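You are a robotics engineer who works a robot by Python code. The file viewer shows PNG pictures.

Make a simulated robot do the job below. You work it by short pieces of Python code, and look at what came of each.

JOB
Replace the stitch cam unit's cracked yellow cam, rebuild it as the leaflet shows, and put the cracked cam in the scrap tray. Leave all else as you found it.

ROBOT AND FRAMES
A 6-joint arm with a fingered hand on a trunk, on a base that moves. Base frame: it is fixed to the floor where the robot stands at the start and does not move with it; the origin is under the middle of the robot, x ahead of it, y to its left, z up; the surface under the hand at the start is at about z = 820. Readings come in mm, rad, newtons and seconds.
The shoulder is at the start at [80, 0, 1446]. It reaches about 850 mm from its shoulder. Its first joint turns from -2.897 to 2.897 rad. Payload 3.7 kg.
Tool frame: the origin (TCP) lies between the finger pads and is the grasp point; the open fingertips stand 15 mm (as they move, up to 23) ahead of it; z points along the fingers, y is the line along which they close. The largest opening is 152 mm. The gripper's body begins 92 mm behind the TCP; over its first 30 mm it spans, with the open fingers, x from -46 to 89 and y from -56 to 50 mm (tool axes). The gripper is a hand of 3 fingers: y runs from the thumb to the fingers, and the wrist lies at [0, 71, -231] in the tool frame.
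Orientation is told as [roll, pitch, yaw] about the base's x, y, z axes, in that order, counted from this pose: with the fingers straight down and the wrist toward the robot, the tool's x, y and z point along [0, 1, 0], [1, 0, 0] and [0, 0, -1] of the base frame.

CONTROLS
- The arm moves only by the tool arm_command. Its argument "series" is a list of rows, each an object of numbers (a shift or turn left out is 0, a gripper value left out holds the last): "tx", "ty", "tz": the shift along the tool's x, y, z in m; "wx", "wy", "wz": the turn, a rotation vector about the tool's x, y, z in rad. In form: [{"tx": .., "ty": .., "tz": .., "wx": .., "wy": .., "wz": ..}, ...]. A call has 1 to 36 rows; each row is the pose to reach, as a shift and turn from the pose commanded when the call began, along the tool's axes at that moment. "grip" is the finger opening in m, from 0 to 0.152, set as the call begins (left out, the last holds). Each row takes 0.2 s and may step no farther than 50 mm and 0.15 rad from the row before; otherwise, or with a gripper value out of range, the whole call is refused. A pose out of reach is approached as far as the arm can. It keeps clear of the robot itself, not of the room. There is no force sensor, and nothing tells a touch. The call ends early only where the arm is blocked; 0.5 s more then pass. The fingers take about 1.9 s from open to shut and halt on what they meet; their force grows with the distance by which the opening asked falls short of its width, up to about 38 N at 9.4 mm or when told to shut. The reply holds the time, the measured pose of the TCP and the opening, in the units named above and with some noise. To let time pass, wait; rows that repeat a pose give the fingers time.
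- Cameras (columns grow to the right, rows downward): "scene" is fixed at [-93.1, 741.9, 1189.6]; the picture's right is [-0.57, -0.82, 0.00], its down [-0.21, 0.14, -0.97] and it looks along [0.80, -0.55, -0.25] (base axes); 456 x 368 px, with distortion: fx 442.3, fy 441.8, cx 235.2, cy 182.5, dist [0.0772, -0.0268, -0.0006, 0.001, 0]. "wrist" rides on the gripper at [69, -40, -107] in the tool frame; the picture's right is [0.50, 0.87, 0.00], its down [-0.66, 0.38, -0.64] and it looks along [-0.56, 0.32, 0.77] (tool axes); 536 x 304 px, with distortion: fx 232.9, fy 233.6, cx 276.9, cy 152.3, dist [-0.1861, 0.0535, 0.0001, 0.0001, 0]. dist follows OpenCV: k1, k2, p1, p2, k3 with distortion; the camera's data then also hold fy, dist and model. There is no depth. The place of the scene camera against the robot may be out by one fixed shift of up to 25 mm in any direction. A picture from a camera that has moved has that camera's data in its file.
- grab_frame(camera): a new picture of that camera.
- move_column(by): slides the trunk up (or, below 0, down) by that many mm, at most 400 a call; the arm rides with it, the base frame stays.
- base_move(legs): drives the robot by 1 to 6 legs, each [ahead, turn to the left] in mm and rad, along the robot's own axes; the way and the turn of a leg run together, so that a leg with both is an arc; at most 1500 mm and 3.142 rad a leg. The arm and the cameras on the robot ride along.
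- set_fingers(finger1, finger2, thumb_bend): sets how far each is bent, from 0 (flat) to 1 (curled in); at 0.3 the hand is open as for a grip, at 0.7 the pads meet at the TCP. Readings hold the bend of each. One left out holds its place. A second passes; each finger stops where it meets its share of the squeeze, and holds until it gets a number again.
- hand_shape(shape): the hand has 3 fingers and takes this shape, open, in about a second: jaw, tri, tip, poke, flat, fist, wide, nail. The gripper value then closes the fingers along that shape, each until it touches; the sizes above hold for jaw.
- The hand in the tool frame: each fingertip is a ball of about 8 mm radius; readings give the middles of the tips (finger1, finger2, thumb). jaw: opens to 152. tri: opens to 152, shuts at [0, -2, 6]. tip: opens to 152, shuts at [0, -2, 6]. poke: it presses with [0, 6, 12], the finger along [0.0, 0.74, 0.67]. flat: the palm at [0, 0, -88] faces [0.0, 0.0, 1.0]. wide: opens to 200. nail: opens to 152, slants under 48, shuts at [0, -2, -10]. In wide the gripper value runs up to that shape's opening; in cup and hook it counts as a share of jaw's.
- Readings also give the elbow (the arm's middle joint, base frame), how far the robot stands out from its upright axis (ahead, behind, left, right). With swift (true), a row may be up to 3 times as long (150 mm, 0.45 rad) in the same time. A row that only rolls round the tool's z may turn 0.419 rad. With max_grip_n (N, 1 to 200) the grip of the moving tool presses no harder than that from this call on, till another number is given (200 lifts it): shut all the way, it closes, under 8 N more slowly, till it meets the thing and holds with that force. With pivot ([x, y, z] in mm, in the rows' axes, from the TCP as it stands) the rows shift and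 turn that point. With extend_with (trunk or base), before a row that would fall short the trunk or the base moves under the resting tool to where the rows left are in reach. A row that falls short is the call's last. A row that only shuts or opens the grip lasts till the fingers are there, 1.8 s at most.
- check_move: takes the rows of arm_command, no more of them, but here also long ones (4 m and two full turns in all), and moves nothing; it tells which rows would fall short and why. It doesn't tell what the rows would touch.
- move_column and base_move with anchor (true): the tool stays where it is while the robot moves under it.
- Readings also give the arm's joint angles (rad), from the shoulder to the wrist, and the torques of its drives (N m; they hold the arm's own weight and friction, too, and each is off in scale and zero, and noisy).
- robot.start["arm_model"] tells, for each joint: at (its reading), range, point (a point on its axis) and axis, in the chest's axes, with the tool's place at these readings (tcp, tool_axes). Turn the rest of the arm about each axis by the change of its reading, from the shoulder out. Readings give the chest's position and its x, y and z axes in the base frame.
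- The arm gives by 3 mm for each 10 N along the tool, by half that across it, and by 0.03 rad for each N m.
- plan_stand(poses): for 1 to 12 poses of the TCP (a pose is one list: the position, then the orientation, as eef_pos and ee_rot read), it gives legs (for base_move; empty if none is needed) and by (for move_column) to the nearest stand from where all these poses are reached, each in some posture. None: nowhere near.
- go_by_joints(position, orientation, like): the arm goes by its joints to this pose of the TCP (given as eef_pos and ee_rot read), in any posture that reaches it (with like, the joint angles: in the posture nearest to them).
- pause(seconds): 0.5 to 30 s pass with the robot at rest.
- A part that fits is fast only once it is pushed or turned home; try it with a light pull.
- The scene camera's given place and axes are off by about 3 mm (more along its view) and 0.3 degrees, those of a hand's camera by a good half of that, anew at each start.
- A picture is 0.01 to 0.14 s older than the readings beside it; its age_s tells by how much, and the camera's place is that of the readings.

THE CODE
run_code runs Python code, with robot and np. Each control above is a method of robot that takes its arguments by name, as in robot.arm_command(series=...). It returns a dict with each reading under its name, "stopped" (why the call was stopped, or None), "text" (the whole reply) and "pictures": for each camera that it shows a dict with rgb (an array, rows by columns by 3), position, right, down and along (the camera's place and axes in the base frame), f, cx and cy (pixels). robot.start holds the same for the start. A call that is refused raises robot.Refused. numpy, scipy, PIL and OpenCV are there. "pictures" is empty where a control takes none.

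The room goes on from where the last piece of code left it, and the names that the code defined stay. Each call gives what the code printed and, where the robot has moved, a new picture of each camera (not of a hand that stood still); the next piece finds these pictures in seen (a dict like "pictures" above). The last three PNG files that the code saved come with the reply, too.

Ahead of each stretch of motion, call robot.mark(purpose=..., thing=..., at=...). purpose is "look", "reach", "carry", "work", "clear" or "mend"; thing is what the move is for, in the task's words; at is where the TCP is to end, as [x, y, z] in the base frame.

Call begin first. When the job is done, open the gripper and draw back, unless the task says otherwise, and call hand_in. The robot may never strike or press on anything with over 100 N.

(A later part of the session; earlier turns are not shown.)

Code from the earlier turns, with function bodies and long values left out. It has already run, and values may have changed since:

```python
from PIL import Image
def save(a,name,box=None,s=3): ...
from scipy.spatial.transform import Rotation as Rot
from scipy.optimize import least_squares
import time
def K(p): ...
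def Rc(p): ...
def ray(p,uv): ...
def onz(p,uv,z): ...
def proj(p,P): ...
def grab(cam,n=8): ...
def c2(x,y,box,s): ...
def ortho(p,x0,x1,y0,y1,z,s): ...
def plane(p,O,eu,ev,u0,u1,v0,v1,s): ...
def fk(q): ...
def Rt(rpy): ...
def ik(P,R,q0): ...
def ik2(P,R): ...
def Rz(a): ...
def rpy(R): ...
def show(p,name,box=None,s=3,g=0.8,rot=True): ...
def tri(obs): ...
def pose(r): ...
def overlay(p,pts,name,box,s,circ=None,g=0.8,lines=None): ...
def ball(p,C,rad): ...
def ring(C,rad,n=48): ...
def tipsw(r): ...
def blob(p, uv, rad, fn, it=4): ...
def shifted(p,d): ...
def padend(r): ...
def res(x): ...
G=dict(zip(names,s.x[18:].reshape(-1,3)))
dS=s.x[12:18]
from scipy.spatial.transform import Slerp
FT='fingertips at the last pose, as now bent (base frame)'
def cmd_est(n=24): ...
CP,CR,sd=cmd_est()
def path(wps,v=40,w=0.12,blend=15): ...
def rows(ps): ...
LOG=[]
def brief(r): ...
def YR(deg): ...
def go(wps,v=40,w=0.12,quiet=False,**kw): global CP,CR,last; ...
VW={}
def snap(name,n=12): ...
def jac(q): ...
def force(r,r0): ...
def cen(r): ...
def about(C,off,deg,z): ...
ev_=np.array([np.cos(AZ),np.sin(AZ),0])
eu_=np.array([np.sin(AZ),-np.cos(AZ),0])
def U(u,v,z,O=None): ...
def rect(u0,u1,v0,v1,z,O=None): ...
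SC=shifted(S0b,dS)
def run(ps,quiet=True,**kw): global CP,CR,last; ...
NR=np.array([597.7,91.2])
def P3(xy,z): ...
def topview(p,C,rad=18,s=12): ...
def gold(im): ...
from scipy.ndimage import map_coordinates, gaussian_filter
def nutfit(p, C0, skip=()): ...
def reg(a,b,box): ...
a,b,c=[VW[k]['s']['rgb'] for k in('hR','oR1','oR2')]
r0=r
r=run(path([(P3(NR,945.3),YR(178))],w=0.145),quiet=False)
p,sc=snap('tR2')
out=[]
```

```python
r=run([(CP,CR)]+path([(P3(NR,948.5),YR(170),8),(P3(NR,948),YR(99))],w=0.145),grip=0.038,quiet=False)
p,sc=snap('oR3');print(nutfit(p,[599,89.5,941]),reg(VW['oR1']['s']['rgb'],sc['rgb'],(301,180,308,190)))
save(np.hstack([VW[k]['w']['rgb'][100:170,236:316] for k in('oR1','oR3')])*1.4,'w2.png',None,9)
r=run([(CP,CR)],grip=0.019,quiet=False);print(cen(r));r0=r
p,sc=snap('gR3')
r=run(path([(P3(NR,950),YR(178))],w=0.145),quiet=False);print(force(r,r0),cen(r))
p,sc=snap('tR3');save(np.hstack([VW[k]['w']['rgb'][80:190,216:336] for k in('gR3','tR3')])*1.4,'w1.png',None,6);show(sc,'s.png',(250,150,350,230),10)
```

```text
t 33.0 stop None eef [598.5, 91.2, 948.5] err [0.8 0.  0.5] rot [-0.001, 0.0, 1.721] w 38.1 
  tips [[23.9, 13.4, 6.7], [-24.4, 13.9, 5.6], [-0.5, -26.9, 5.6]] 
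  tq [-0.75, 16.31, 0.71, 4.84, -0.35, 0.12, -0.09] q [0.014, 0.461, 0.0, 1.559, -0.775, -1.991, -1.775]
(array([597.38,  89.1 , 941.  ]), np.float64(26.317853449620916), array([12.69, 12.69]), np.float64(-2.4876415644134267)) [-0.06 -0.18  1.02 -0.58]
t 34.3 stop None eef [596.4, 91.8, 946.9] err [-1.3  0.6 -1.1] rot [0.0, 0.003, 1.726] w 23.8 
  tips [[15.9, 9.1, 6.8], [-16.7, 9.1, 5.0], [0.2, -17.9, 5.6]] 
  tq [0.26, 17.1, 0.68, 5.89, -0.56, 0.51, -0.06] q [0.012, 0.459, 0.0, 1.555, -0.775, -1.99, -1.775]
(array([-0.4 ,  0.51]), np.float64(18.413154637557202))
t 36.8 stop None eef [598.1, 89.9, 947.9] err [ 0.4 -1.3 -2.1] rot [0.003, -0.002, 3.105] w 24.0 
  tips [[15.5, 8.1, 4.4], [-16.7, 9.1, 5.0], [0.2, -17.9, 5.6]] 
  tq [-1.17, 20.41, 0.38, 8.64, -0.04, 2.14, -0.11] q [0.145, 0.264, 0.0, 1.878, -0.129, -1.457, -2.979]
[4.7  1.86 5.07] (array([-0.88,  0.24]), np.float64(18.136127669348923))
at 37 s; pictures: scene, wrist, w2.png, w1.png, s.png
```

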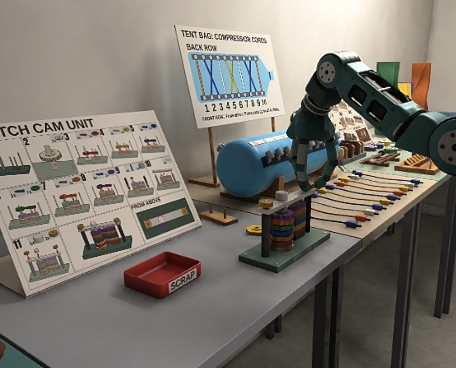

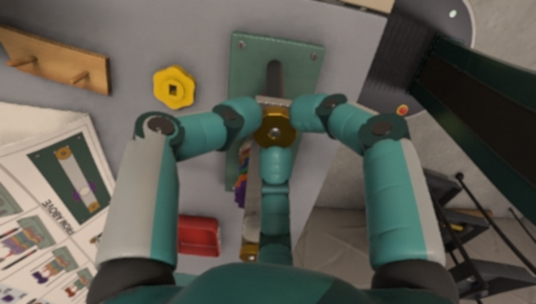

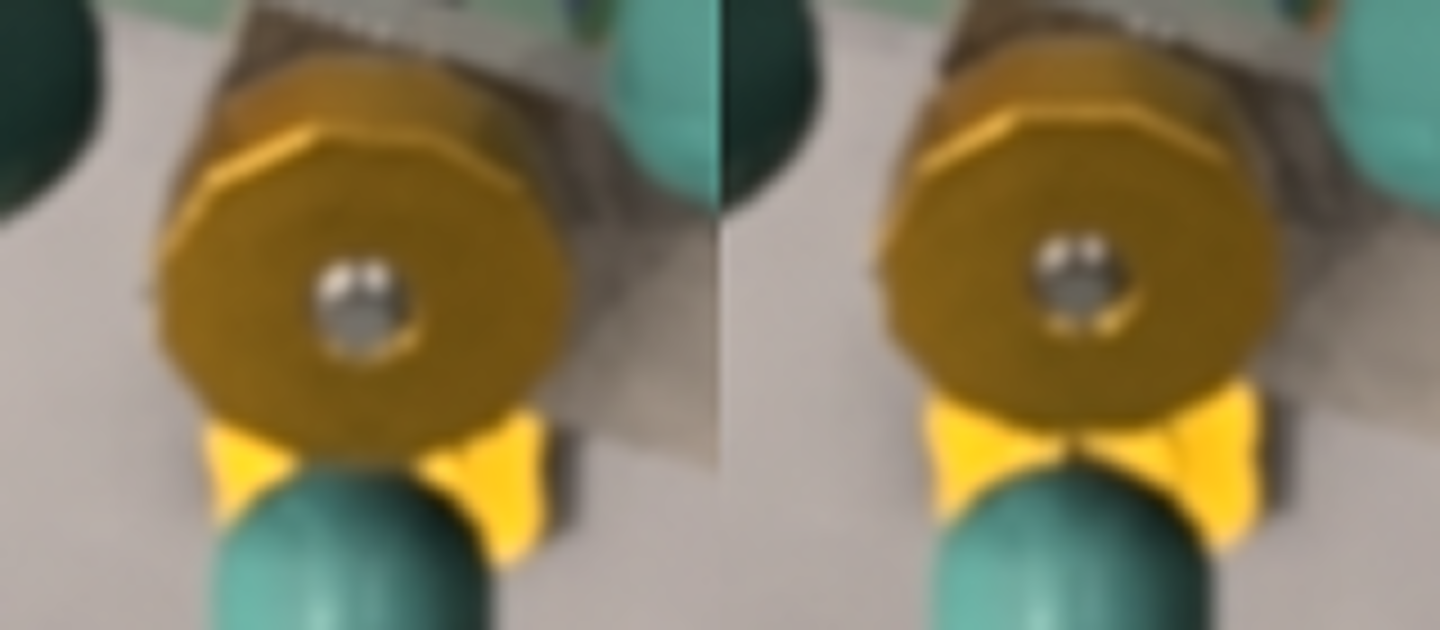

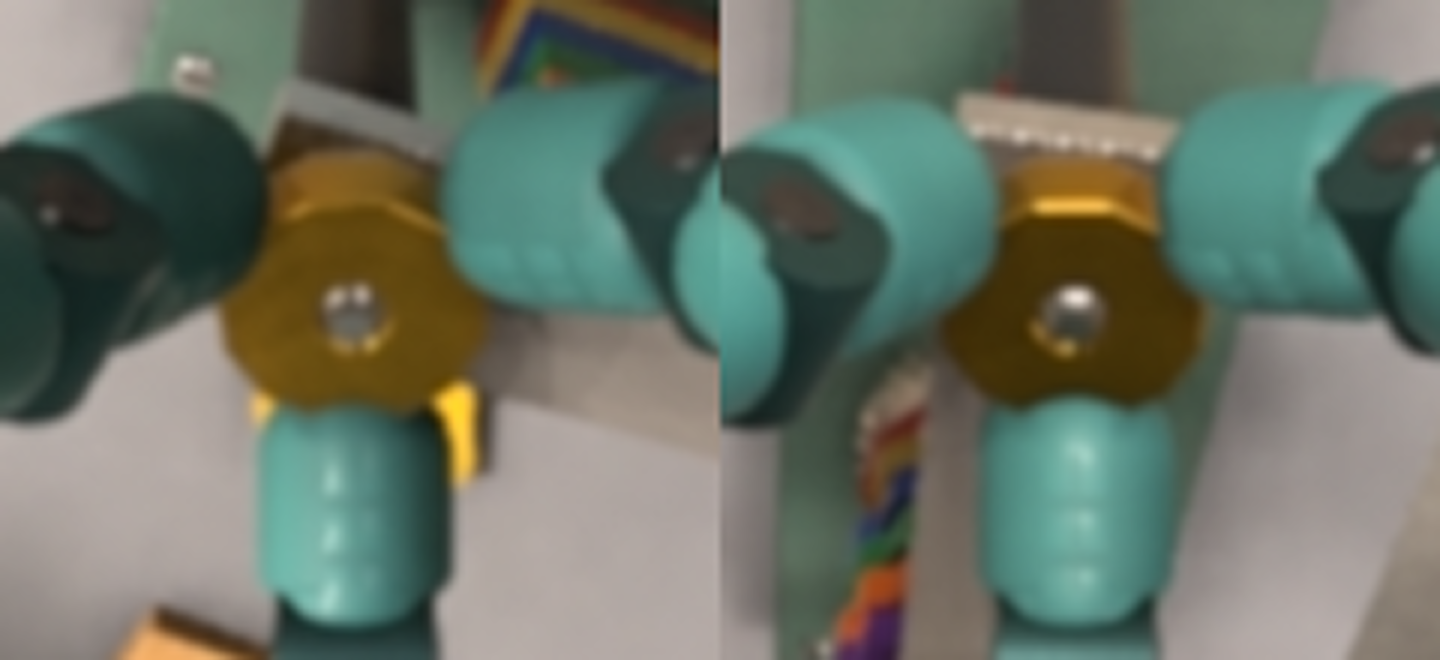

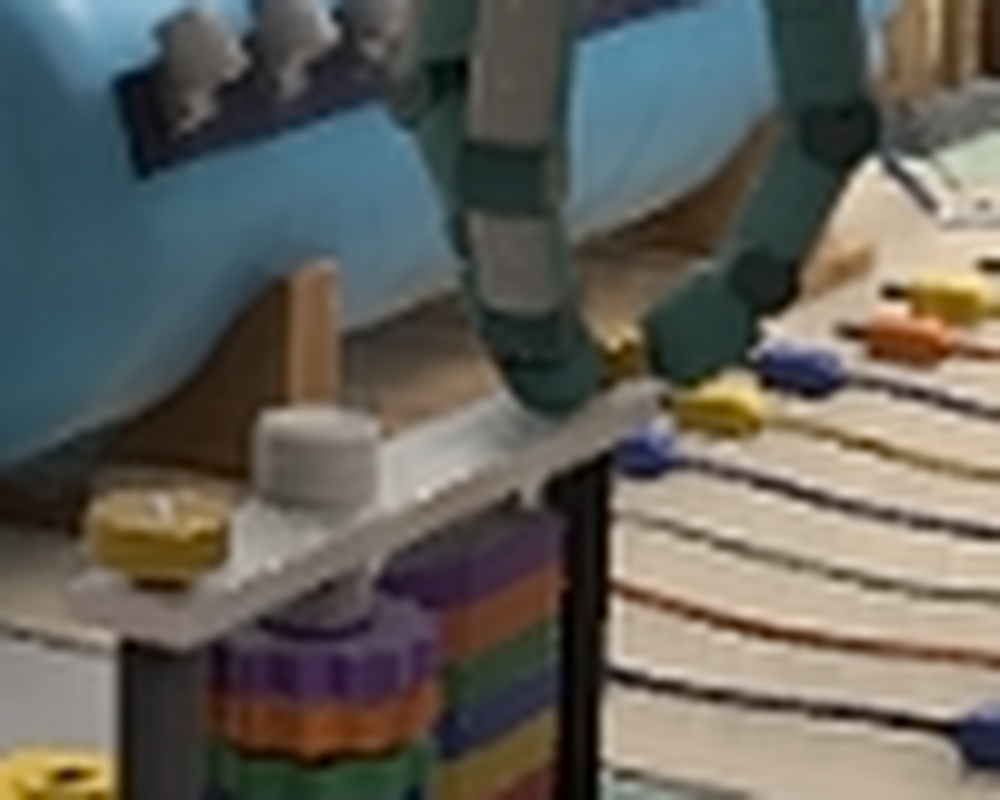

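```python
r=run([(CP,CR)]+path([(P3(NR,953),YR(110))],w=0.145),grip=0.042,quiet=False)
r=robot.move_column(by=90,anchor=True);last=r;print(r['text'])
c0=CP.copy();CP,CR,sd=cmd_est();print(CP-c0,np.degrees(rpy(CR)),sd)
print([ (y,robot.check_move(series=rows([(P3(NR,949),YR(y))])).get('would fall short','ok')[14:30]) for y in(50,55,60,65,70,75,178,181,184)])
```

```text
t 40.0 stop None eef [598.3, 89.4, 953.4] err [ 0.6 -1.8  0.4] rot [-0.006, 0.009, 1.915] w 42.9 
  tips [[25.9, 14.5, 6.3], [-25.2, 15.2, 6.1], [0.0, -29.3, 5.4]] 
  tq [-0.05, 14.83, 0.83, 4.85, -0.24, 0.28, -0.03] q [0.01, 0.426, 0.0, 1.635, -0.754, -1.901, -1.937]
t: 41.9
eef_pos: [597.6, 91.6, 952.3]
ee_rot: [-0.001, 0.0, 1.919]
gripper_width: 42.9
shape: jaw
bend: [0.59, 0.59, 0.58]
fingertips: [[25.9, 14.5, 6.3], [-25.2, 15.2, 6.1], [0.0, -29.3, 5.4]]
joint angles: [0.014, 0.375, 0.0, 1.381, -0.702, -1.676, -1.735]
joint torques: [-0.57, 15.11, 0.37, 5.78, -0.4, -0.04, -0.12]
elbow: [320.7, 80.1, 1166.3]
trunk travel left (down, up): [-837.0, 3.0]
robot x, y, heading: [90.7, 11.8, 0.294]
stands out: [569.0, 268.0, 304.0, 304.0]
chest position: [93.8, 14.9, 1474.1]
chest axes: [[0.9548, 0.2972, 0.0], [-0.2972, 0.9548, 0.0], [0.0, 0.0, 1.0]]
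[-0.14 -0.08 -0.42] [  0.24  -0.75 109.65] 0.34669605203419973
[(50, 'joint 5 at its e'), (55, 'joint 5 at its e'), (60, 'joint 5 at its e'), (65, ''), (70, ''), (75, ''), (178, ''), (181, ''), (184, '')]
at 42 s; pictures: scene, wrist
```

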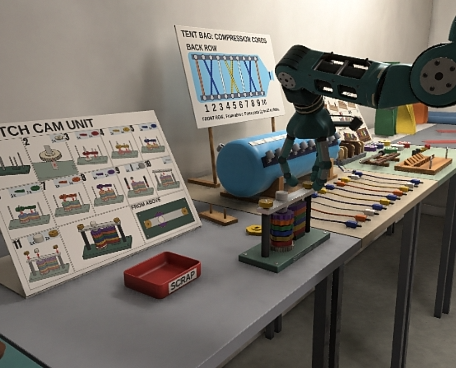

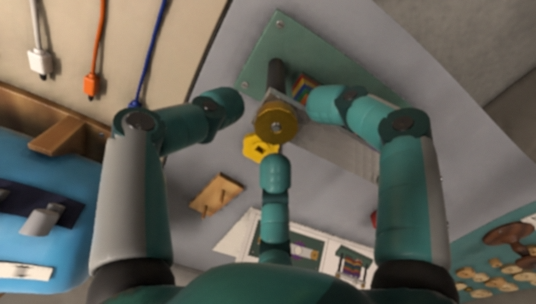

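```python
def cmd_est(n=24):
    rng=np.random.default_rng(0);A=[];B=[];tp=np.array(last['fingertips']).mean(0)
    for i in range(n):
        t=rng.uniform(-1,1,3)*(400 if i%2 else 3)
        f=np.array(robot.check_move(series=[dict(tx=t[0]/1e3,ty=t[1]/1e3,tz=t[2]/1e3)])[FT])
        A.append(t+tp);B.append(f.mean(0))
    A=np.array(A);B=np.array(B);R=Rot.align_vectors(B-B.mean(0),A-A.mean(0))[0].as_matrix()
    return B.mean(0)-R@A.mean(0),R,np.std(B-B.mean(0)-(A-A.mean(0))@R.T)
t0=time.time();a,b,sd=cmd_est();print(a,np.degrees(rpy(b)),sd,time.time()-t0)
CP=c0.copy();CR=b
ANG={'R':271}
def stroke(N,z,y0,y1,dz,tag,key,g=0.019,op=0.038,first=True,sgn=1):
    ps=path([(P3(N,z),YR(y0))],w=0.145)
    r=run(([(CP,CR)] if first else [])+ps,grip=op)
    snap('o'+tag,4)
    r0=run([(CP,CR)],grip=g);snap('g'+tag,4)
    r=run(path([(P3(N,z+dz),YR(y1))],w=0.145));p,sc=snap('t'+tag,8);ANG[key]+=y1-y0
    print(tag,'angle',ANG[key],'grip err',np.array(r0['eef_pos'])-P3(N,z),'cen',cen(r0)[0],'| end err',np.array(r['eef_pos'])-CP,'F',force(r,r0),'cen',cen(r)[0],'w',r['gripper_width'],'t7',r['joint torques'][6],'rot',np.degrees(r['ee_rot'][2]).round(1))
    return r
def trio(tag):
    save(np.hstack([VW[k+tag]['w']['rgb'][95:175,236:316] for k in'ogt'])*1.4,'w1.png',None,6)
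r=stroke(NR,948.3,68,180,2.5,'R4','R',first=False);trio('R4')
```

```text
[597.44  91.2  952.58] [ -0.02   0.19 109.87] 0.16641202696392773 8.647518157958984
R4 angle 383 grip err [ 0.3 -0.2 -1.5] cen [1.06 0.23] | end err [ 0.9  0.5 -2.3] F [ 9.1   0.08 -6.53] cen [1.06 1.37] w 23.8 t7 -0.22 rot 179.9
at 48 s; pictures: scene, wrist, w1.png
```

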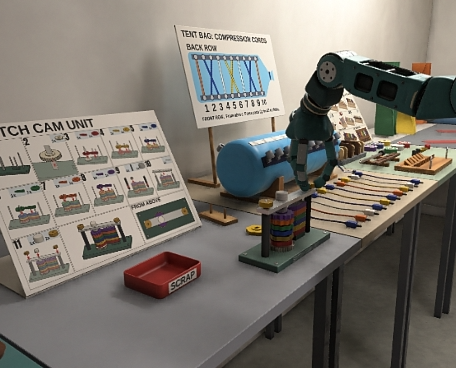

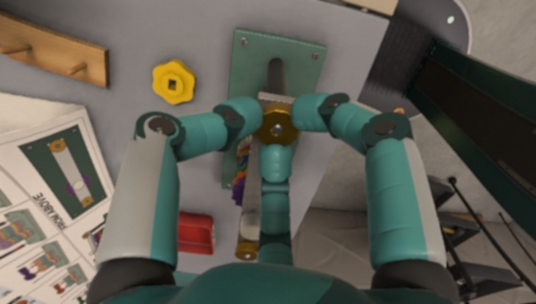

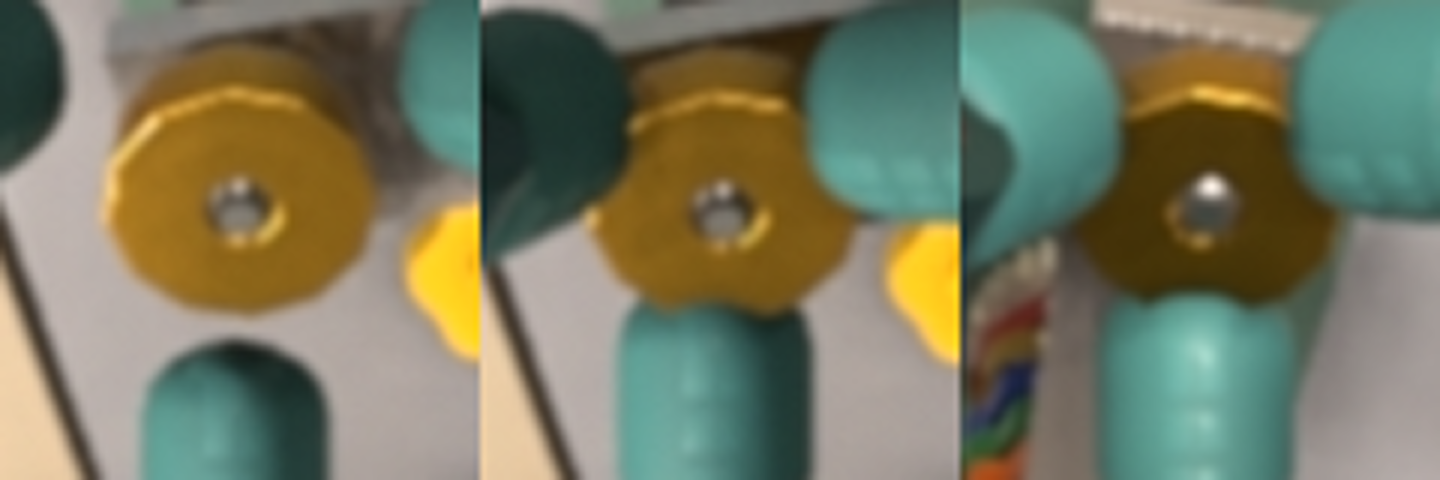

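```python
for i in(5,6,7):
    r=stroke(NR,948.5,68,180,3,'R%d'%i,'R')
    if r['eef_pos'][2]-CP[2]>-1.0: break
trio('R%d'%i)
save(np.hstack([VW['oR%d'%k]['w']['rgb'][105:160,246:306] for k in range(4,i+1)])*1.4,'w2.png',None,6)
for k in range(5,i+1): print(reg(VW['oR4']['s']['rgb'],VW['oR%d'%k]['s']['rgb'],(301,180,308,190)))
show(VW['oR%d'%i]['s'],'s.png',(250,150,350,230),10)
```

```text
R5 angle 495 grip err [-0.2 -0.2 -2.5] cen [0.29 0.31] | end err [ 1.7 -0.7 -4.5] F [8.09 2.27 2.3 ] cen [0.29 0.91] w 24.7 t7 -0.07 rot -179.9
R6 angle 607 grip err [ 1.4 -0.4 -1. ] cen [-0.46  0.19] | end err [-1.   0.3 -2.8] F [12.69 -0.07 -3.47] cen [0.36 0.55] w 25.2 t7 -0.3 rot -179.8
R7 angle 719 grip err [-0.4  0.4 -1.2] cen [-0.34  0.36] | end err [ 0.9 -1.7 -3.4] F [5.63 1.69 3.71] cen [-0.83  0.49] w 24.3 t7 0.01 rot -179.9
[ 0.84  0.49  1.06 -2.65]
[-0.1   0.02  1.01 -0.12]
[0.02 0.11 0.97 0.38]
at 77 s; pictures: scene, wrist, w1.png, w2.png, s.png
```

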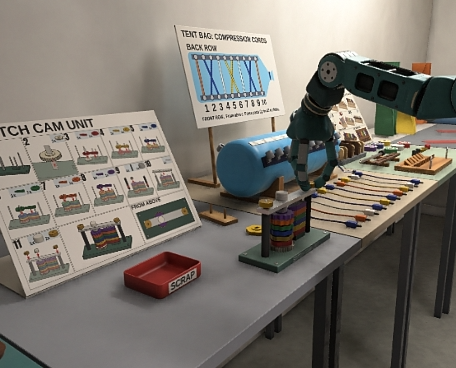

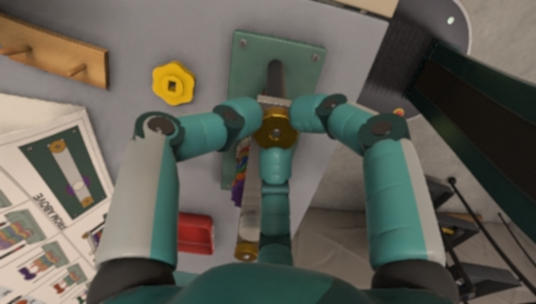

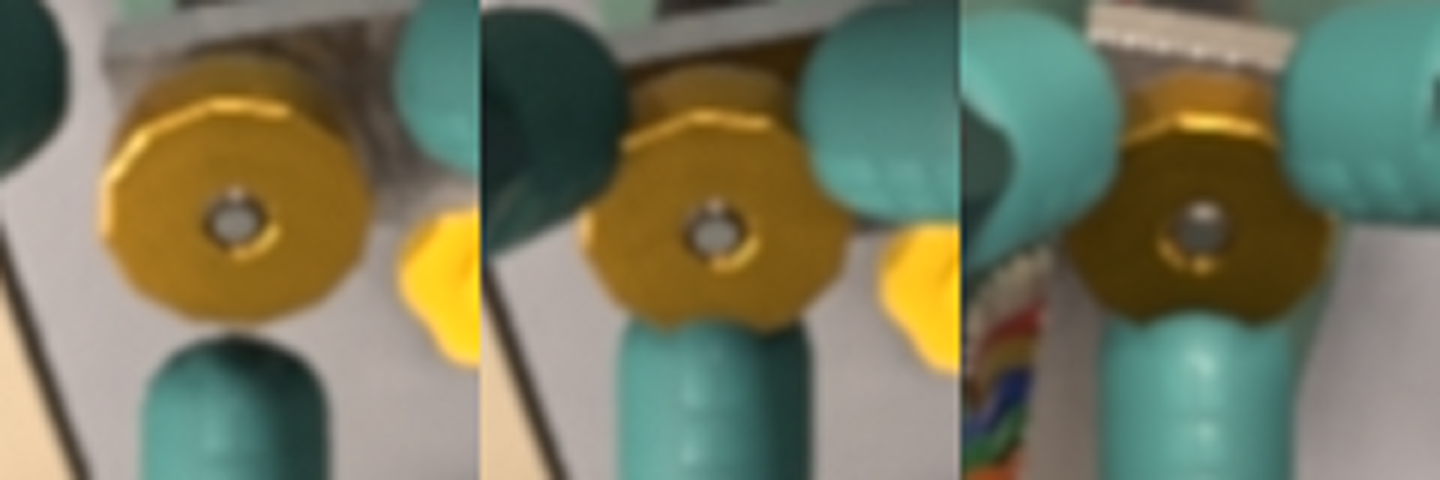

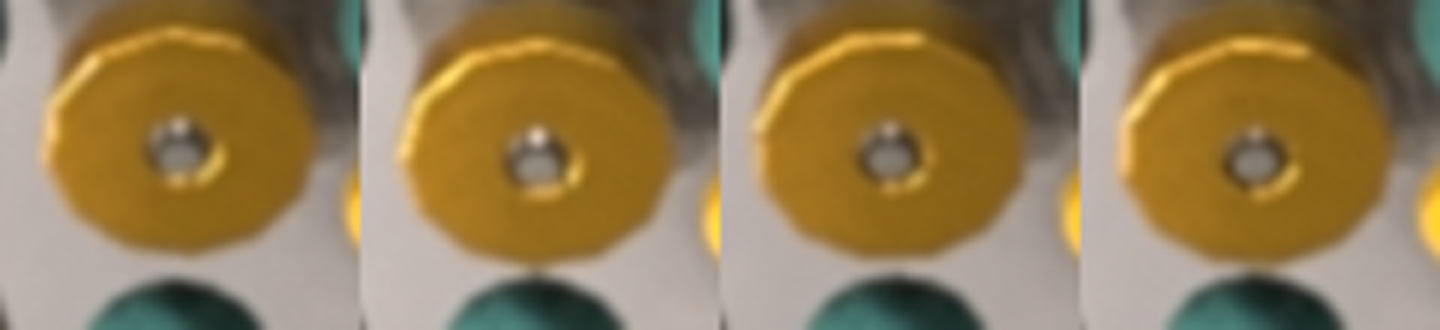

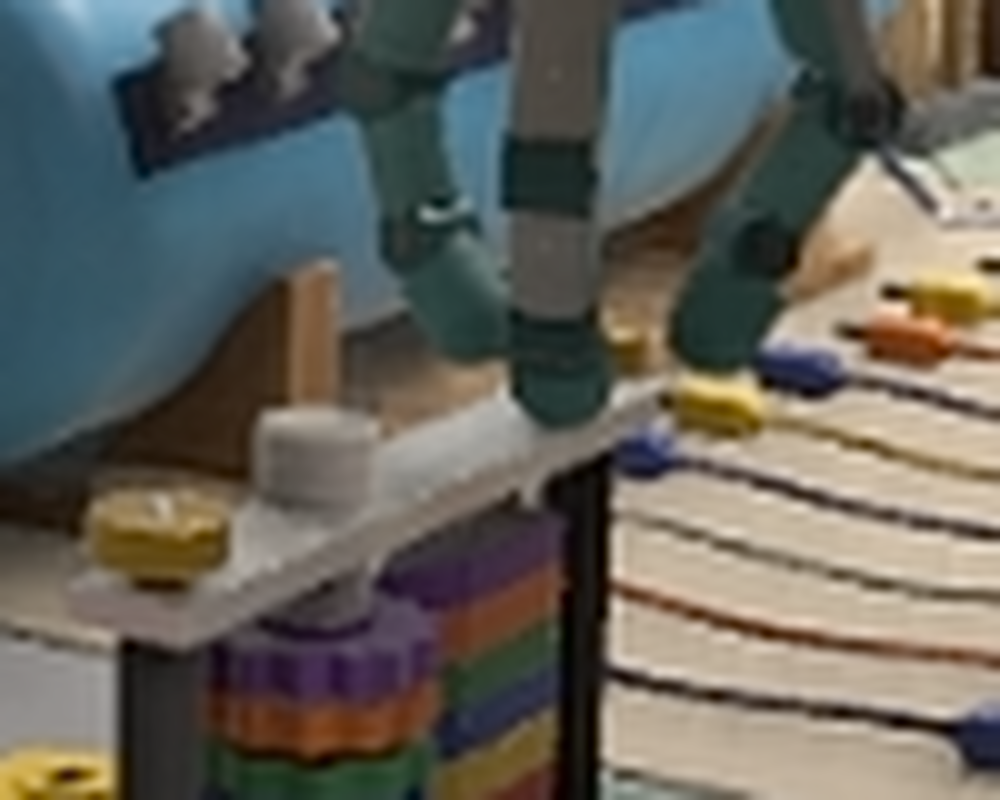

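```python
def stroke(N,z,y0,y1,dz,tag,key,g=0.019,op=0.038,first=True,pics=False):
    ps=path([(P3(N,z),YR(y0))],w=0.145)
    r=run(([(CP,CR)] if first else [])+ps,grip=op)
    if pics: snap('o'+tag,2)
    r0=run([(CP,CR)],grip=g)
    r=run(path([(P3(N,z+dz),YR(y1))],w=0.145));ANG[key]+=y1-y0
    VW['t'+tag]=dict(w=r['pictures']['wrist'],s=shifted(r['pictures']['scene'],dS),CP=CP.copy(),CR=CR.copy(),r=LOG[-1][2])
    print(tag,'angle',ANG[key],'grip err',np.array(r0['eef_pos'])-P3(N,z),'| end err',np.array(r['eef_pos'])-CP,'tq',r['joint torques'],'cen',cen(r)[0],'w',r['gripper_width'],'rot',np.degrees(r['ee_rot'][2]).round(1))
    return r
for i in(8,9,10,11):
    r=stroke(NR,949+0.3*(i-8),68,180,3,'R%d'%i,'R')
    if r['eef_pos'][2]-CP[2]>-1.2: break
save(np.hstack([VW['tR%d'%k]['w']['rgb'][95:160,246:306] for k in range(7,i+1)])*1.6,'w2.png',None,5)
```

```text
Traceback (most recent call last):
  File "code31", line 12, in <module>
    r=stroke(NR,949+0.3*(i-8),68,180,3,'R%d'%i,'R')
  File "code31", line 8, in stroke
    VW['t'+tag]=dict(w=r['pictures']['wrist'],s=shifted(r['pictures']['scene'],dS),CP=CP.copy(),CR=CR.copy(),r=LOG[-1][2])
                       ~~~~~~~~~~~~~^^^^^^^^^
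KeyError: 'wrist'
at 87 s; pictures: scene, wrist
```

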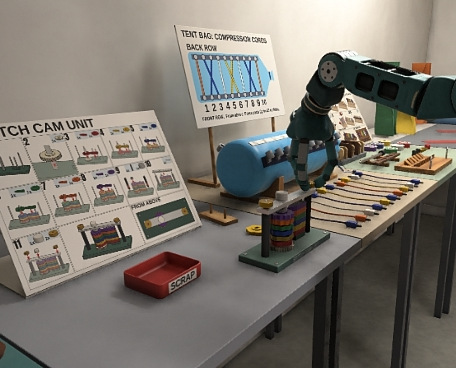

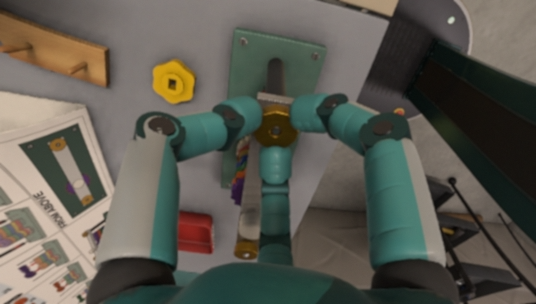

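```python
brief(last);print(ANG)
def stroke(N,z,y0,y1,dz,tag,key,g=0.019,op=0.038,first=True):
    ps=path([(P3(N,z),YR(y0))],w=0.145)
    r=run(([(CP,CR)] if first else [])+ps,grip=op)
    r0=run([(CP,CR)],grip=g)
    r=run(path([(P3(N,z+dz),YR(y1))],w=0.145));ANG[key]+=y1-y0
    snap('t'+tag,2)
    print(tag,'angle',ANG[key],'grip err',np.array(r0['eef_pos'])-P3(N,z),'| end err',np.array(r['eef_pos'])-CP,'tq',r['joint torques'],'cen',cen(r)[0],'w',r['gripper_width'],'rot',np.degrees(r['ee_rot'][2]).round(1))
    return r
snap('tR8',4);i=8
print([VW['tR%d'%k]['r']['joint torques'] for k in range(4,9)])
while last['eef_pos'][2]-CP[2]<-1.2 and i<12:
    i+=1;r=stroke(NR,949+0.3*(i-8),68,180,3,'R%d'%i,'R')
save(np.hstack([VW['tR%d'%k]['w']['rgb'][95:160,246:306] for k in range(7,i+1)])*1.6,'w2.png',None,4)
```

```text
t 86.5 stop None eef [597.2, 91.7, 949.0] err [-0.5  0.5 -3. ] rot [-0.001, -0.002, -3.141] w 23.7 
  tips [[16.3, 8.9, 5.4], [-16.0, 9.4, 5.1], [0.2, -18.1, 4.9]] 
  tq [0.26, 20.72, 0.97, 10.96, -0.14, 2.34, -0.13] q [0.152, 0.19, 0.0, 1.646, -0.103, -1.147, -2.985]
{'R': 831}
[[0.78, 15.33, 0.4, 9.36, -0.24, 1.07, -0.22], [-0.97, 20.19, 0.45, 11.38, 0.2, 2.58, -0.07], [1.48, 19.27, 0.4, 11.0, -0.28, 2.22, -0.3], [-1.13, 19.95, 0.62, 11.44, 0.28, 2.24, 0.01], [0.26, 20.72, 0.97, 10.96, -0.14, 2.34, -0.13]]
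R9 angle 943 grip err [-1.2  0.5 -1.4] | end err [ 0.  -0.4 -2.3] tq [0.18, 19.73, 0.32, 11.73, 0.03, 2.39, -0.13] cen [-0.17  0.37] w 24.5 rot -180.0
R10 angle 1055 grip err [ 0.8 -0.6 -1.6] | end err [-1.4 -0.1 -4.1] tq [1.2, 20.39, 0.04, 12.01, -0.43, 2.58, -0.29] cen [-0.57 -0.28] w 24.7 rot -179.9
R11 angle 1167 grip err [ 0.2 -0.5 -0.6] | end err [ 2.  -0.8 -3.2] tq [-0.53, 20.58, 0.49, 9.95, -0.33, 2.19, -0.25] cen [-0.51 -0.12] w 23.4 rot 179.9
R12 angle 1279 grip err [ 0.9  1.1 -0.9] | end err [-1.   1.5 -4. ] tq [2.01, 17.26, 0.45, 10.12, -0.6, 1.67, -0.38] cen [0.79 0.15] w 23.7 rot -179.7
at 125 s; pictures: scene, wrist, w2.png
```

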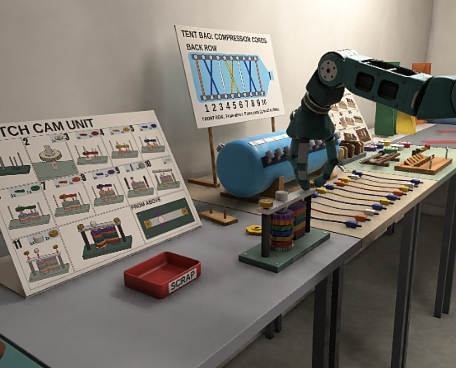

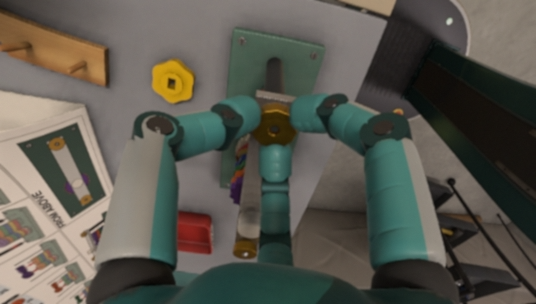

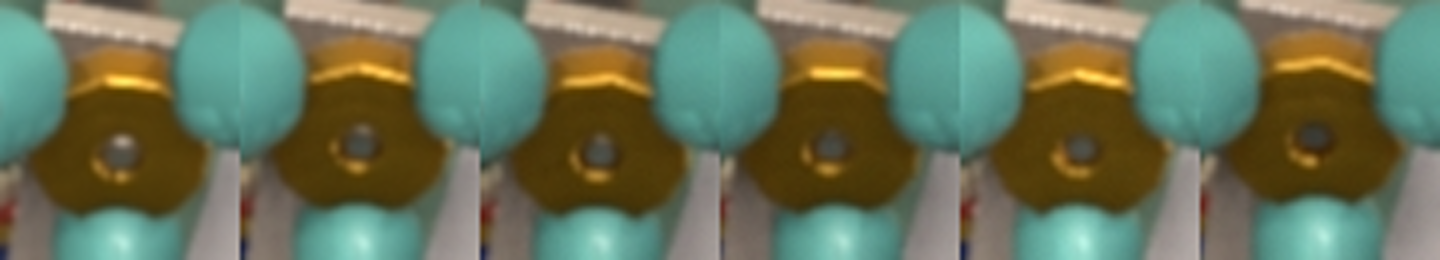

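```python
snap('tR12',12)
ref=VW['tR3']['w']['rgb']
for k in['tR3','tR4','tR5','tR6','tR7','tR8','tR9','tR10','tR11','tR12']:
    b=VW[k]['w']['rgb']
    # column profiles
    e1=reg(ref,b,(262,88,290,101))[:2];e2=reg(ref,b,(228,25,260,55))[:2]
    g=gaussian_filter(b.sum(2),0.5);x=int(round(275+e1[0]))
    prof=g[:,x-6:x+7].mean(1);ys=np.arange(108,122,.05);y=ys[np.argmax(map_coordinates(prof,[ys],order=3))]
    print(k,'bridge',e1,'base',e2,'nut edge',round(y,2),'rel',round(y-e1[1],2),VW[k]['r']['eef_pos'][2])
save(np.hstack([VW[k]['w']['rgb'][85:160,241:311] for k in('tR3','tR12')])*1.6,'w2.png',None,10)
save(np.hstack([VW[k]['s']['rgb'][165:205,285:335] for k in('tR3','tR12')])*1.4,'w3.png',None,14)
```

```text
tR3 bridge [-0. -0.] base [-0. -0.] nut edge 113.8 rel 113.8 947.9
tR4 bridge [ 1.62 -3.32] base [ 1.99 -3.34] nut edge 110.35 rel 113.67 948.5
tR5 bridge [ 1.14 -0.34] base [ 2.01 -1.64] nut edge 114.1 rel 114.44 947.0
tR6 bridge [ 0.64 -2.95] base [ 1.71 -3.  ] nut edge 111.05 rel 114.0 948.7
tR7 bridge [ 0.85 -0.22] base [ 1.65 -1.46] nut edge 114.85 rel 115.07 948.1
tR8 bridge [ 0.92 -2.9 ] base [ 1.96 -3.25] nut edge 112.0 rel 114.9 949.0
tR9 bridge [ 1.06 -0.77] base [ 2.59 -1.23] nut edge 114.5 rel 115.27 950.0
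tR10 bridge [-0.4  -2.55] base [ 0.43 -2.65] nut edge 112.85 rel 115.4 948.5
tR11 bridge [ 0.81 -2.03] base [ 1.85 -1.89] nut edge 113.6 rel 115.63 949.7
tR12 bridge [-0.07 -4.88] base [ 0.87 -3.7 ] nut edge 110.3 rel 115.18 949.2
at 125 s; pictures: w2.png, w3.png
```

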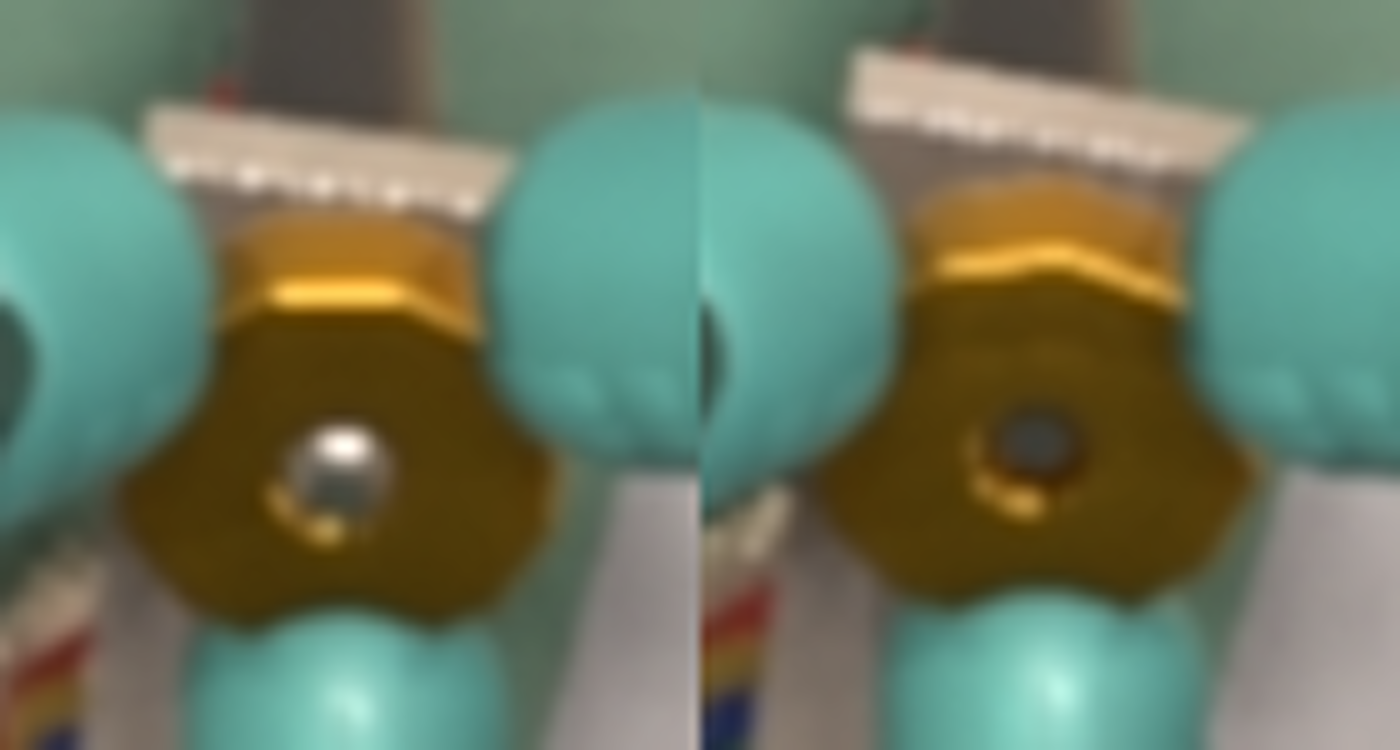

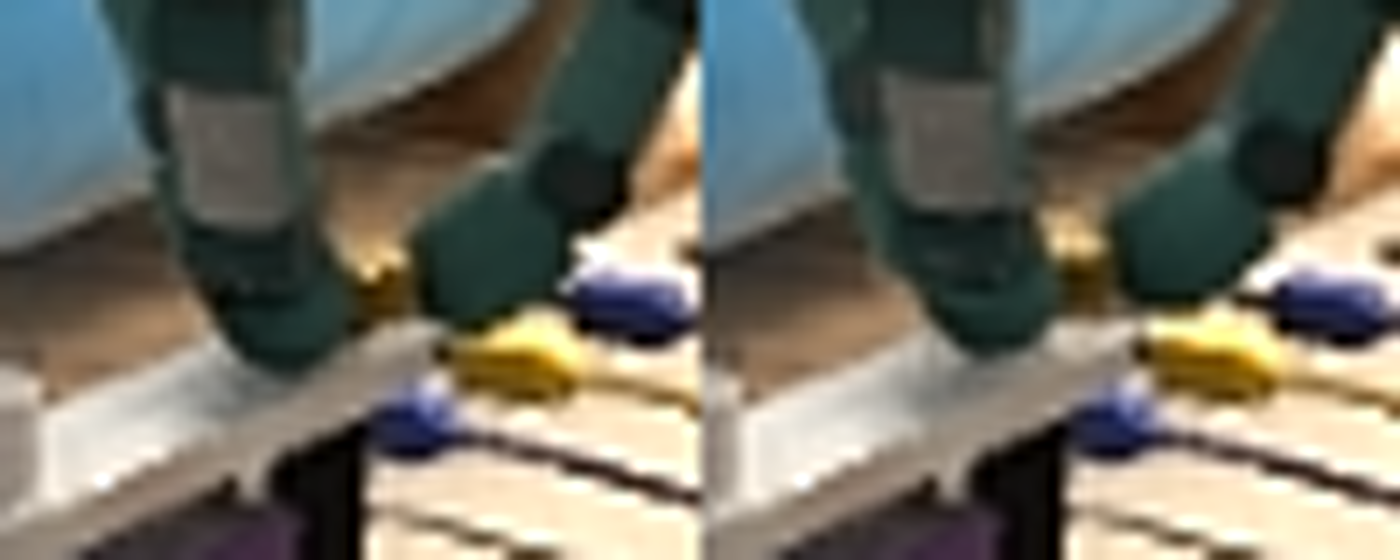

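```python
r=robot.pause(seconds=12);last=r;brief(r)
snap('tR12p',12)
a,b=VW['tR12']['w']['rgb'],VW['tR12p']['w']['rgb']
print('bridge',reg(a,b,(258,86,292,100)),'nut edge',reg(a,b,(266,105,286,118)),'hole',reg(a,b,(266,122,286,140)),'base',reg(a,b,(228,25,260,55)))
```

```text
t 137.3 stop None eef [596.9, 92.7, 949.4] err [-0.8  1.5 -3.8] rot [0.005, 0.0, -3.137] w 23.7 
  tips [[16.7, 8.7, 5.0], [-14.9, 9.1, 5.9], [0.7, -17.9, 4.8]] 
  tq [1.8, 17.34, 0.26, 9.77, -0.64, 1.39, -0.32] q [0.15, 0.187, 0.0, 1.658, -0.108, -1.154, -2.986]
bridge [ 0.36 -0.    0.98 -0.35] nut edge [ 0.34 -0.06  0.98  0.16] hole [ 0.44 -0.21  0.97 -0.01] base [ 0.26 -0.04  0.97  1.29]
at 137 s; pictures: scene, wrist
```

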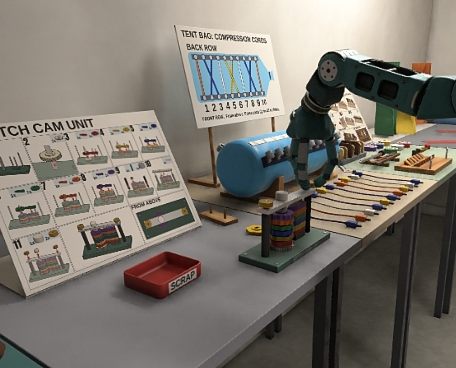

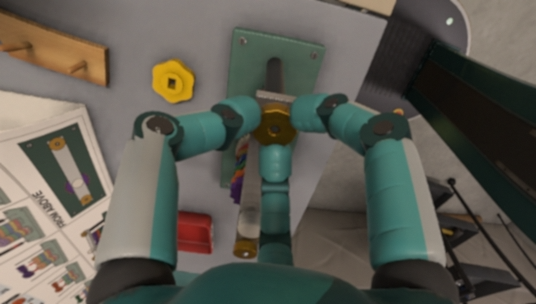

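```python
def roll(y1,step):
    y0=np.degrees(rpy(CR)[2])%360;n=int(np.ceil(abs(y1-y0)/step))
    s=np.arange(1,n+1)/n;return [(CP.copy(),CR@Rot.from_rotvec([0,0,-np.radians((y1-y0)*k)]).as_matrix()) for k in s]
def stroke(N,z,y0,y1,dz,tag,key,g=0.019,op=0.038,first=True):
    t0=time.time();y=np.degrees(rpy(CR)[2])%360
    # open and let the pull go, wind back by a pure roll
    pre=[(CP,CR)] if first else []
    Pz=P3(N,z);n=int(np.ceil(abs(y0-y)/21));R1=YR(y+np.sign(y0-y)*5)
    ys=np.linspace(y+np.sign(y0-y)*5,y0,n+1)
    r=run(pre+[(Pz,YR(a)) for a in ys],grip=op)
    r0=run([(CP,CR)],grip=g)
    sg=np.sign(y1-y0);ys=np.linspace(y0+sg*6,y1,8)
    r=run([(P3(N,z+dz),YR(a)) for a in ys]);ANG[key]+=y1-y0
    snap('t'+tag,1)
    print(tag,'t',r['t'],'angle',ANG[key],'grip err',np.array(r0['eef_pos'])-P3(N,z),'| end err',np.array(r['eef_pos'])-CP,'tq',r['joint torques'],'cen',cen(r)[0],'w',r['gripper_width'],'rot',np.degrees(r['ee_rot'][2]).round(1),'wall',round(time.time()-t0))
    return r
i=12
while last['eef_pos'][2]-CP[2]<-1.2 and i<16:
    i+=1;r=stroke(NR,950+0.25*(i-12),68,180,2.7,'R%d'%i,'R')
save(np.hstack([VW['tR%d'%k]['w']['rgb'][85:160,246:306] for k in range(12,i+1)])*1.6,'w2.png',None,5)
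```

```text
R13 t 144.7 angle 1391 grip err [ 0.4  -0.7  -1.55] | end err [-0.6   1.6  -1.95] tq [1.51, 17.1, 0.52, 9.21, -0.36, 1.52, -0.24] cen [ 1.79 -1.28] w 23.8 rot -179.9 wall 11
R14 t 152.1 angle 1503 grip err [-0.2 -1.1 -0.8] | end err [ 0.5  0.6 -0.8] tq [-0.31, 12.79, 0.65, 6.76, -0.01, 0.83, -0.12] cen [-0.   -0.02] w 24.5 rot 179.9 wall 11
at 152 s; pictures: scene, wrist, w2.png
```

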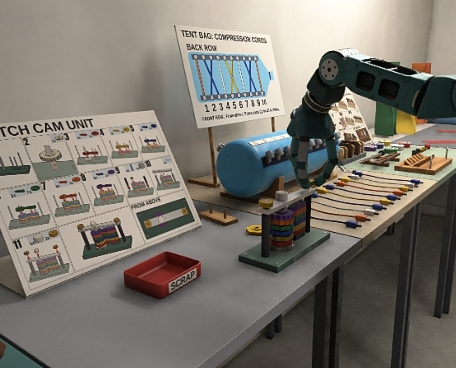

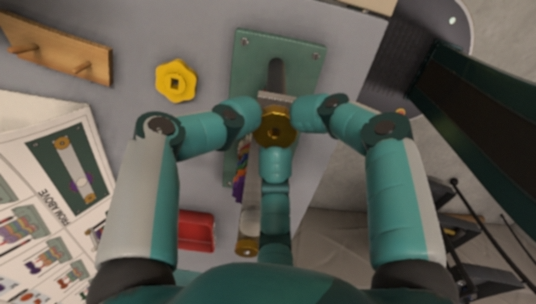

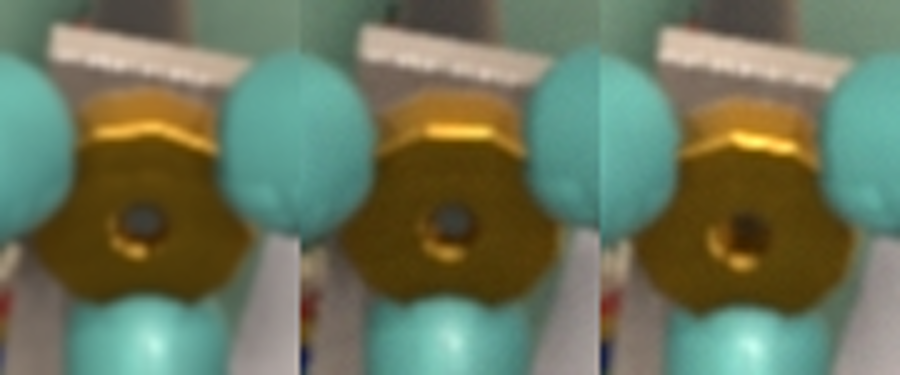

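```python
snap('freeR',8)
robot.mark(purpose='carry',thing='right brass nut',at=[597.7,91.2,968])
r=go([(P3(NR,968),YR(180))],v=5)
p,sc=snap('upR',12);show(p,'w.png',(216,60,336,180),7);show(sc,'s.png',(250,150,350,230),10)
SH=NR+108*ev_[:2]
def uv(P): d=np.array(P)[...,:2]-SH;return np.stack([d@eu_[:2],d@ev_[:2]],-1)
def XY(u,v): return SH+u*eu_[:2]+v*ev_[:2]
o=(0,0)
for n,(x,y),z in [('tray FL',(478,893),820),('tray FR',(603,835),820),('tray BL',(374,853),820),('leafL',(78,892),820),('leafR',(605,680),820),('tablecorner',(1085,716),820),('tableedge',(575,1103),820),('tableL',(0,1000),820),('tableL2',(135,1103),820)]:
    print(n,uv(onz(SC,c2(x,y,o,3),z)))
print('spare',uv(G['spare']),'rack',uv(G['rackFL']),uv(G['rackFR']),'shoulder',uv([170,38]))
for u,v in[(-60,150),(-60,300),(-55,315),(10,230),(20,170)]:
    print(u,v,[(robot.check_move(series=rows([(P3(XY(u,v),838),YR(y))])).get('would fall short') or 'ok')[14:55] for y in(150,165,180,195)])
```

```text
t 153.2 stop None eef [597.6, 91.1, 966.8] err [-0.1 -0.1 -1.2] rot [-0.001, 0.006, 3.14] w 24.4 
  tips [[15.2, 9.2, 4.9], [-15.2, 9.2, 4.0], [0.1, -17.8, 5.0]] 
  tq [-0.51, 13.64, 0.44, 6.92, 0.05, 0.64, -0.12] q [0.154, 0.195, 0.0, 1.705, -0.103, -1.206, -2.99]
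tray FL [ 62.86 272.11]
tray FR [ 53.56 180.99]
tray BL [144.11 275.25]
leafL [237.07 396.16]
leafR [226.74 -19.3 ]
tablecorner [-100.43 -172.36]
tableedge [-95.13 368.15]
tableL [169.56 469.32]
tableL2 [ 51.01 473.59]
spare [107.11 -71.84] rack [188.96 -55.54] [178.78 -99.61] shoulder [-422.1  -20.9]
-60 150 ['', '', '', '']
-60 300 ['the arm is stretched; short by 43.0 mm an', 'the arm is stretched; short by 25.0 mm an', 'the arm is stretched; short by 5.0 mm and', '']
-55 315 ['the arm is stretched; short by 58.0 mm an', 'the arm is stretched; short by 39.0 mm an', 'the arm is stretched; short by 22.0 mm an', 'the arm is stretched; short by 4.0 mm and']
10 230 ['the arm is stretched; short by 43.0 mm an', 'the arm is stretched; short by 25.0 mm an', 'the arm is stretched; short by 9.0 mm and', '']
20 170 ['the arm is stretched; short by 15.0 mm an', '', '', '']
at 153 s; pictures: scene, wrist, w.png, s.png
```

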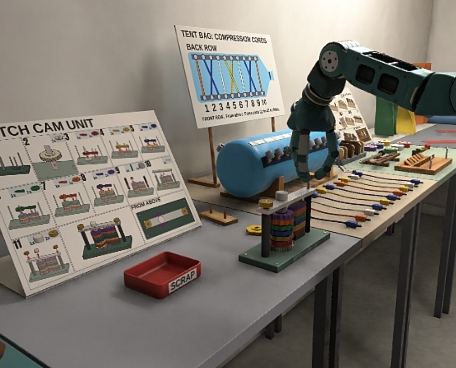

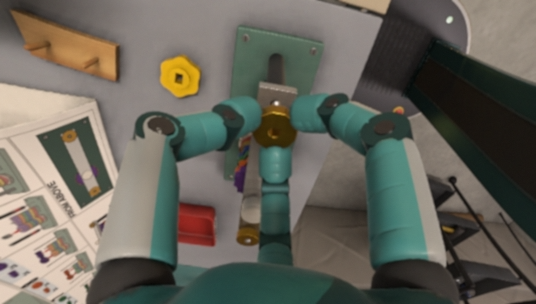

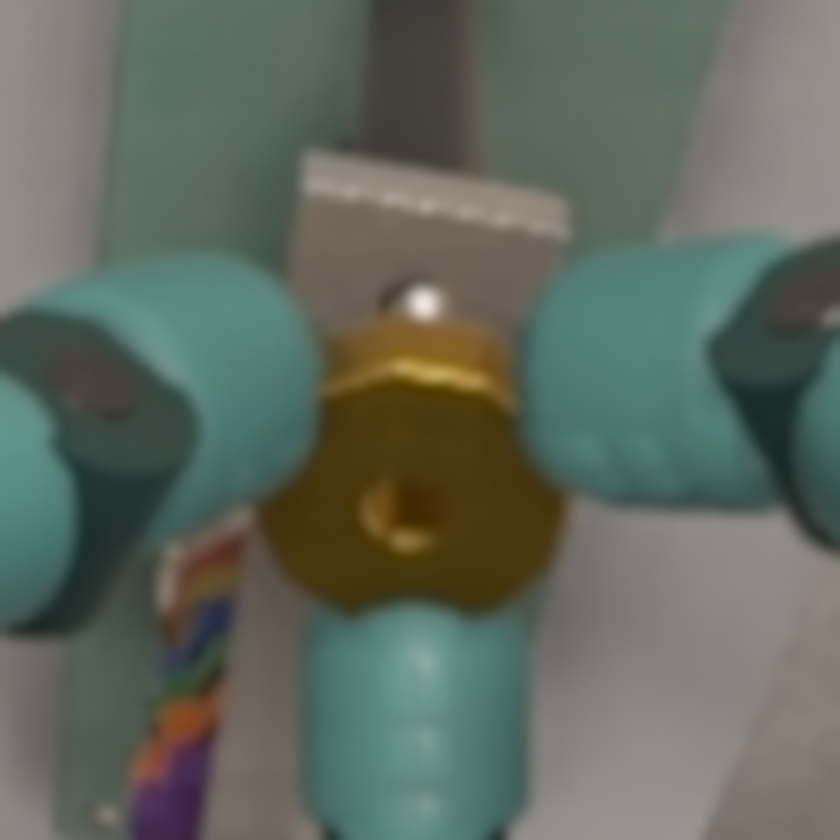

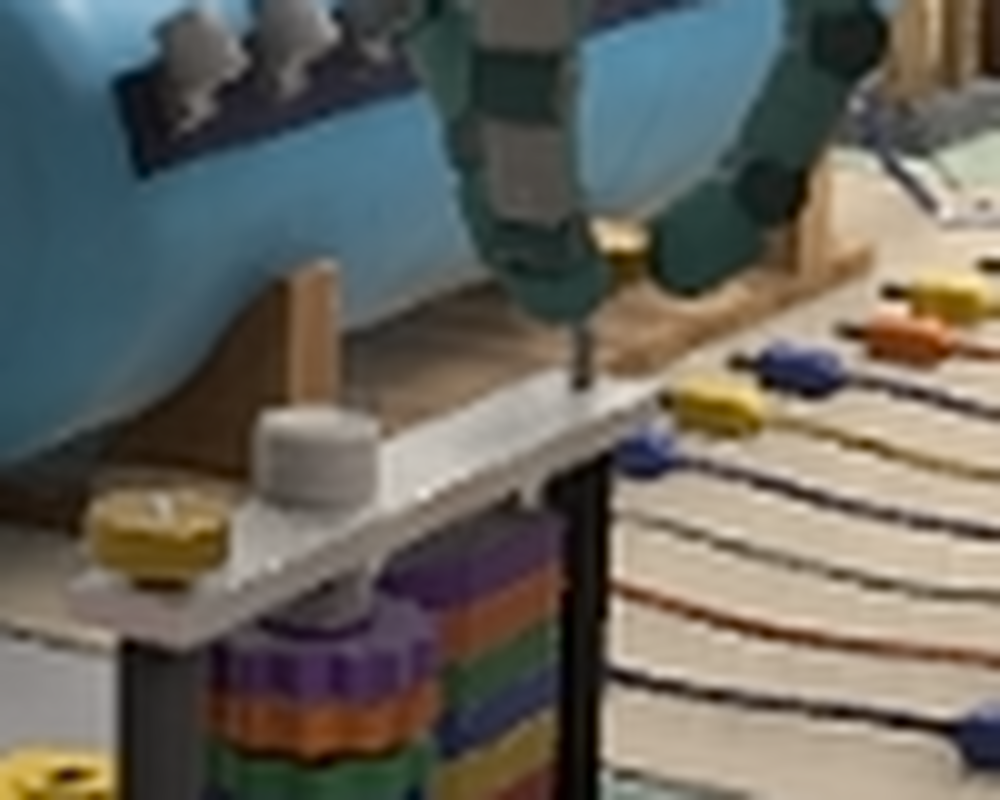

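```python
PK={'nutR':(XY(-55,142),150)}
xy,y=PK['nutR']
robot.mark(purpose='carry',thing='right brass nut',at=P3(xy,839).tolist())
def spline(wps,v=40,w=0.12,rad=25):
    """waypoints with rounded corners"""
    Ps=[CP]+[np.array(x[0],float) for x in wps];Rs=[CR]+[x[1] for x in wps];vs=[(x[2] if len(x)>2 else v) for x in wps];out=[]
    for i in range(1,len(Ps)-1):
        a,b,c=Ps[i-1],Ps[i],Ps[i+1];la,lc=np.linalg.norm(b-a),np.linalg.norm(c-b)
        rr=min(rad,la*.45,lc*.45)
        if rr<3: out.append((b,Rs[i],vs[i-1]));continue
        p0=b+(a-b)*rr/la;p2=b+(c-b)*rr/lc
        Ra=Slerp([0,1],Rot.from_matrix([Rs[i],Rs[i-1]]))(rr/la);Rb=Slerp([0,1],Rot.from_matrix([Rs[i],Rs[i+1]]))(rr/lc)
        sl=Slerp([0,.5,1],Rot.from_matrix([Ra.as_matrix(),Rs[i],Rb.as_matrix()]))
        for t in np.linspace(0,1,5): out.append(((1-t)**2*p0+2*t*(1-t)*b+t*t*p2,sl(t).as_matrix(),vs[i-1]+(vs[i]-vs[i-1])*t*0.7))
    out.append((Ps[-1],Rs[-1],vs[-1]));return path(out,v,w)
r=run(spline([(P3(XY(-20,-80),985),YR(177)),(P3(XY(-58,120),975),YR(152)),(P3(xy,900),YR(y)),(P3(xy,850),YR(y),30),(P3(xy,839),YR(y),6)]),quiet=False)
p,sc=snap('pkR',8);show(p,'w.png',(196,60,356,220),5);show(sc,'s.png',(170,220,290,320),8)
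```

```text
t 156.1 stop None eef [465.2, 308.8, 838.7] err [-0.06 -1.45 -0.3 ] rot [0.002, 0.001, 2.622] w 24.7 
  tips [[15.2, 9.2, 4.9], [-15.2, 9.2, 4.0], [0.1, -17.8, 5.0]] 
  tq [-0.46, 13.61, -0.01, 5.87, -0.28, -0.12, -0.1] q [-0.62, 0.309, 0.0, 1.049, -0.719, -1.325, -1.531]
at 156 s; pictures: scene, wrist, w.png, s.png
```

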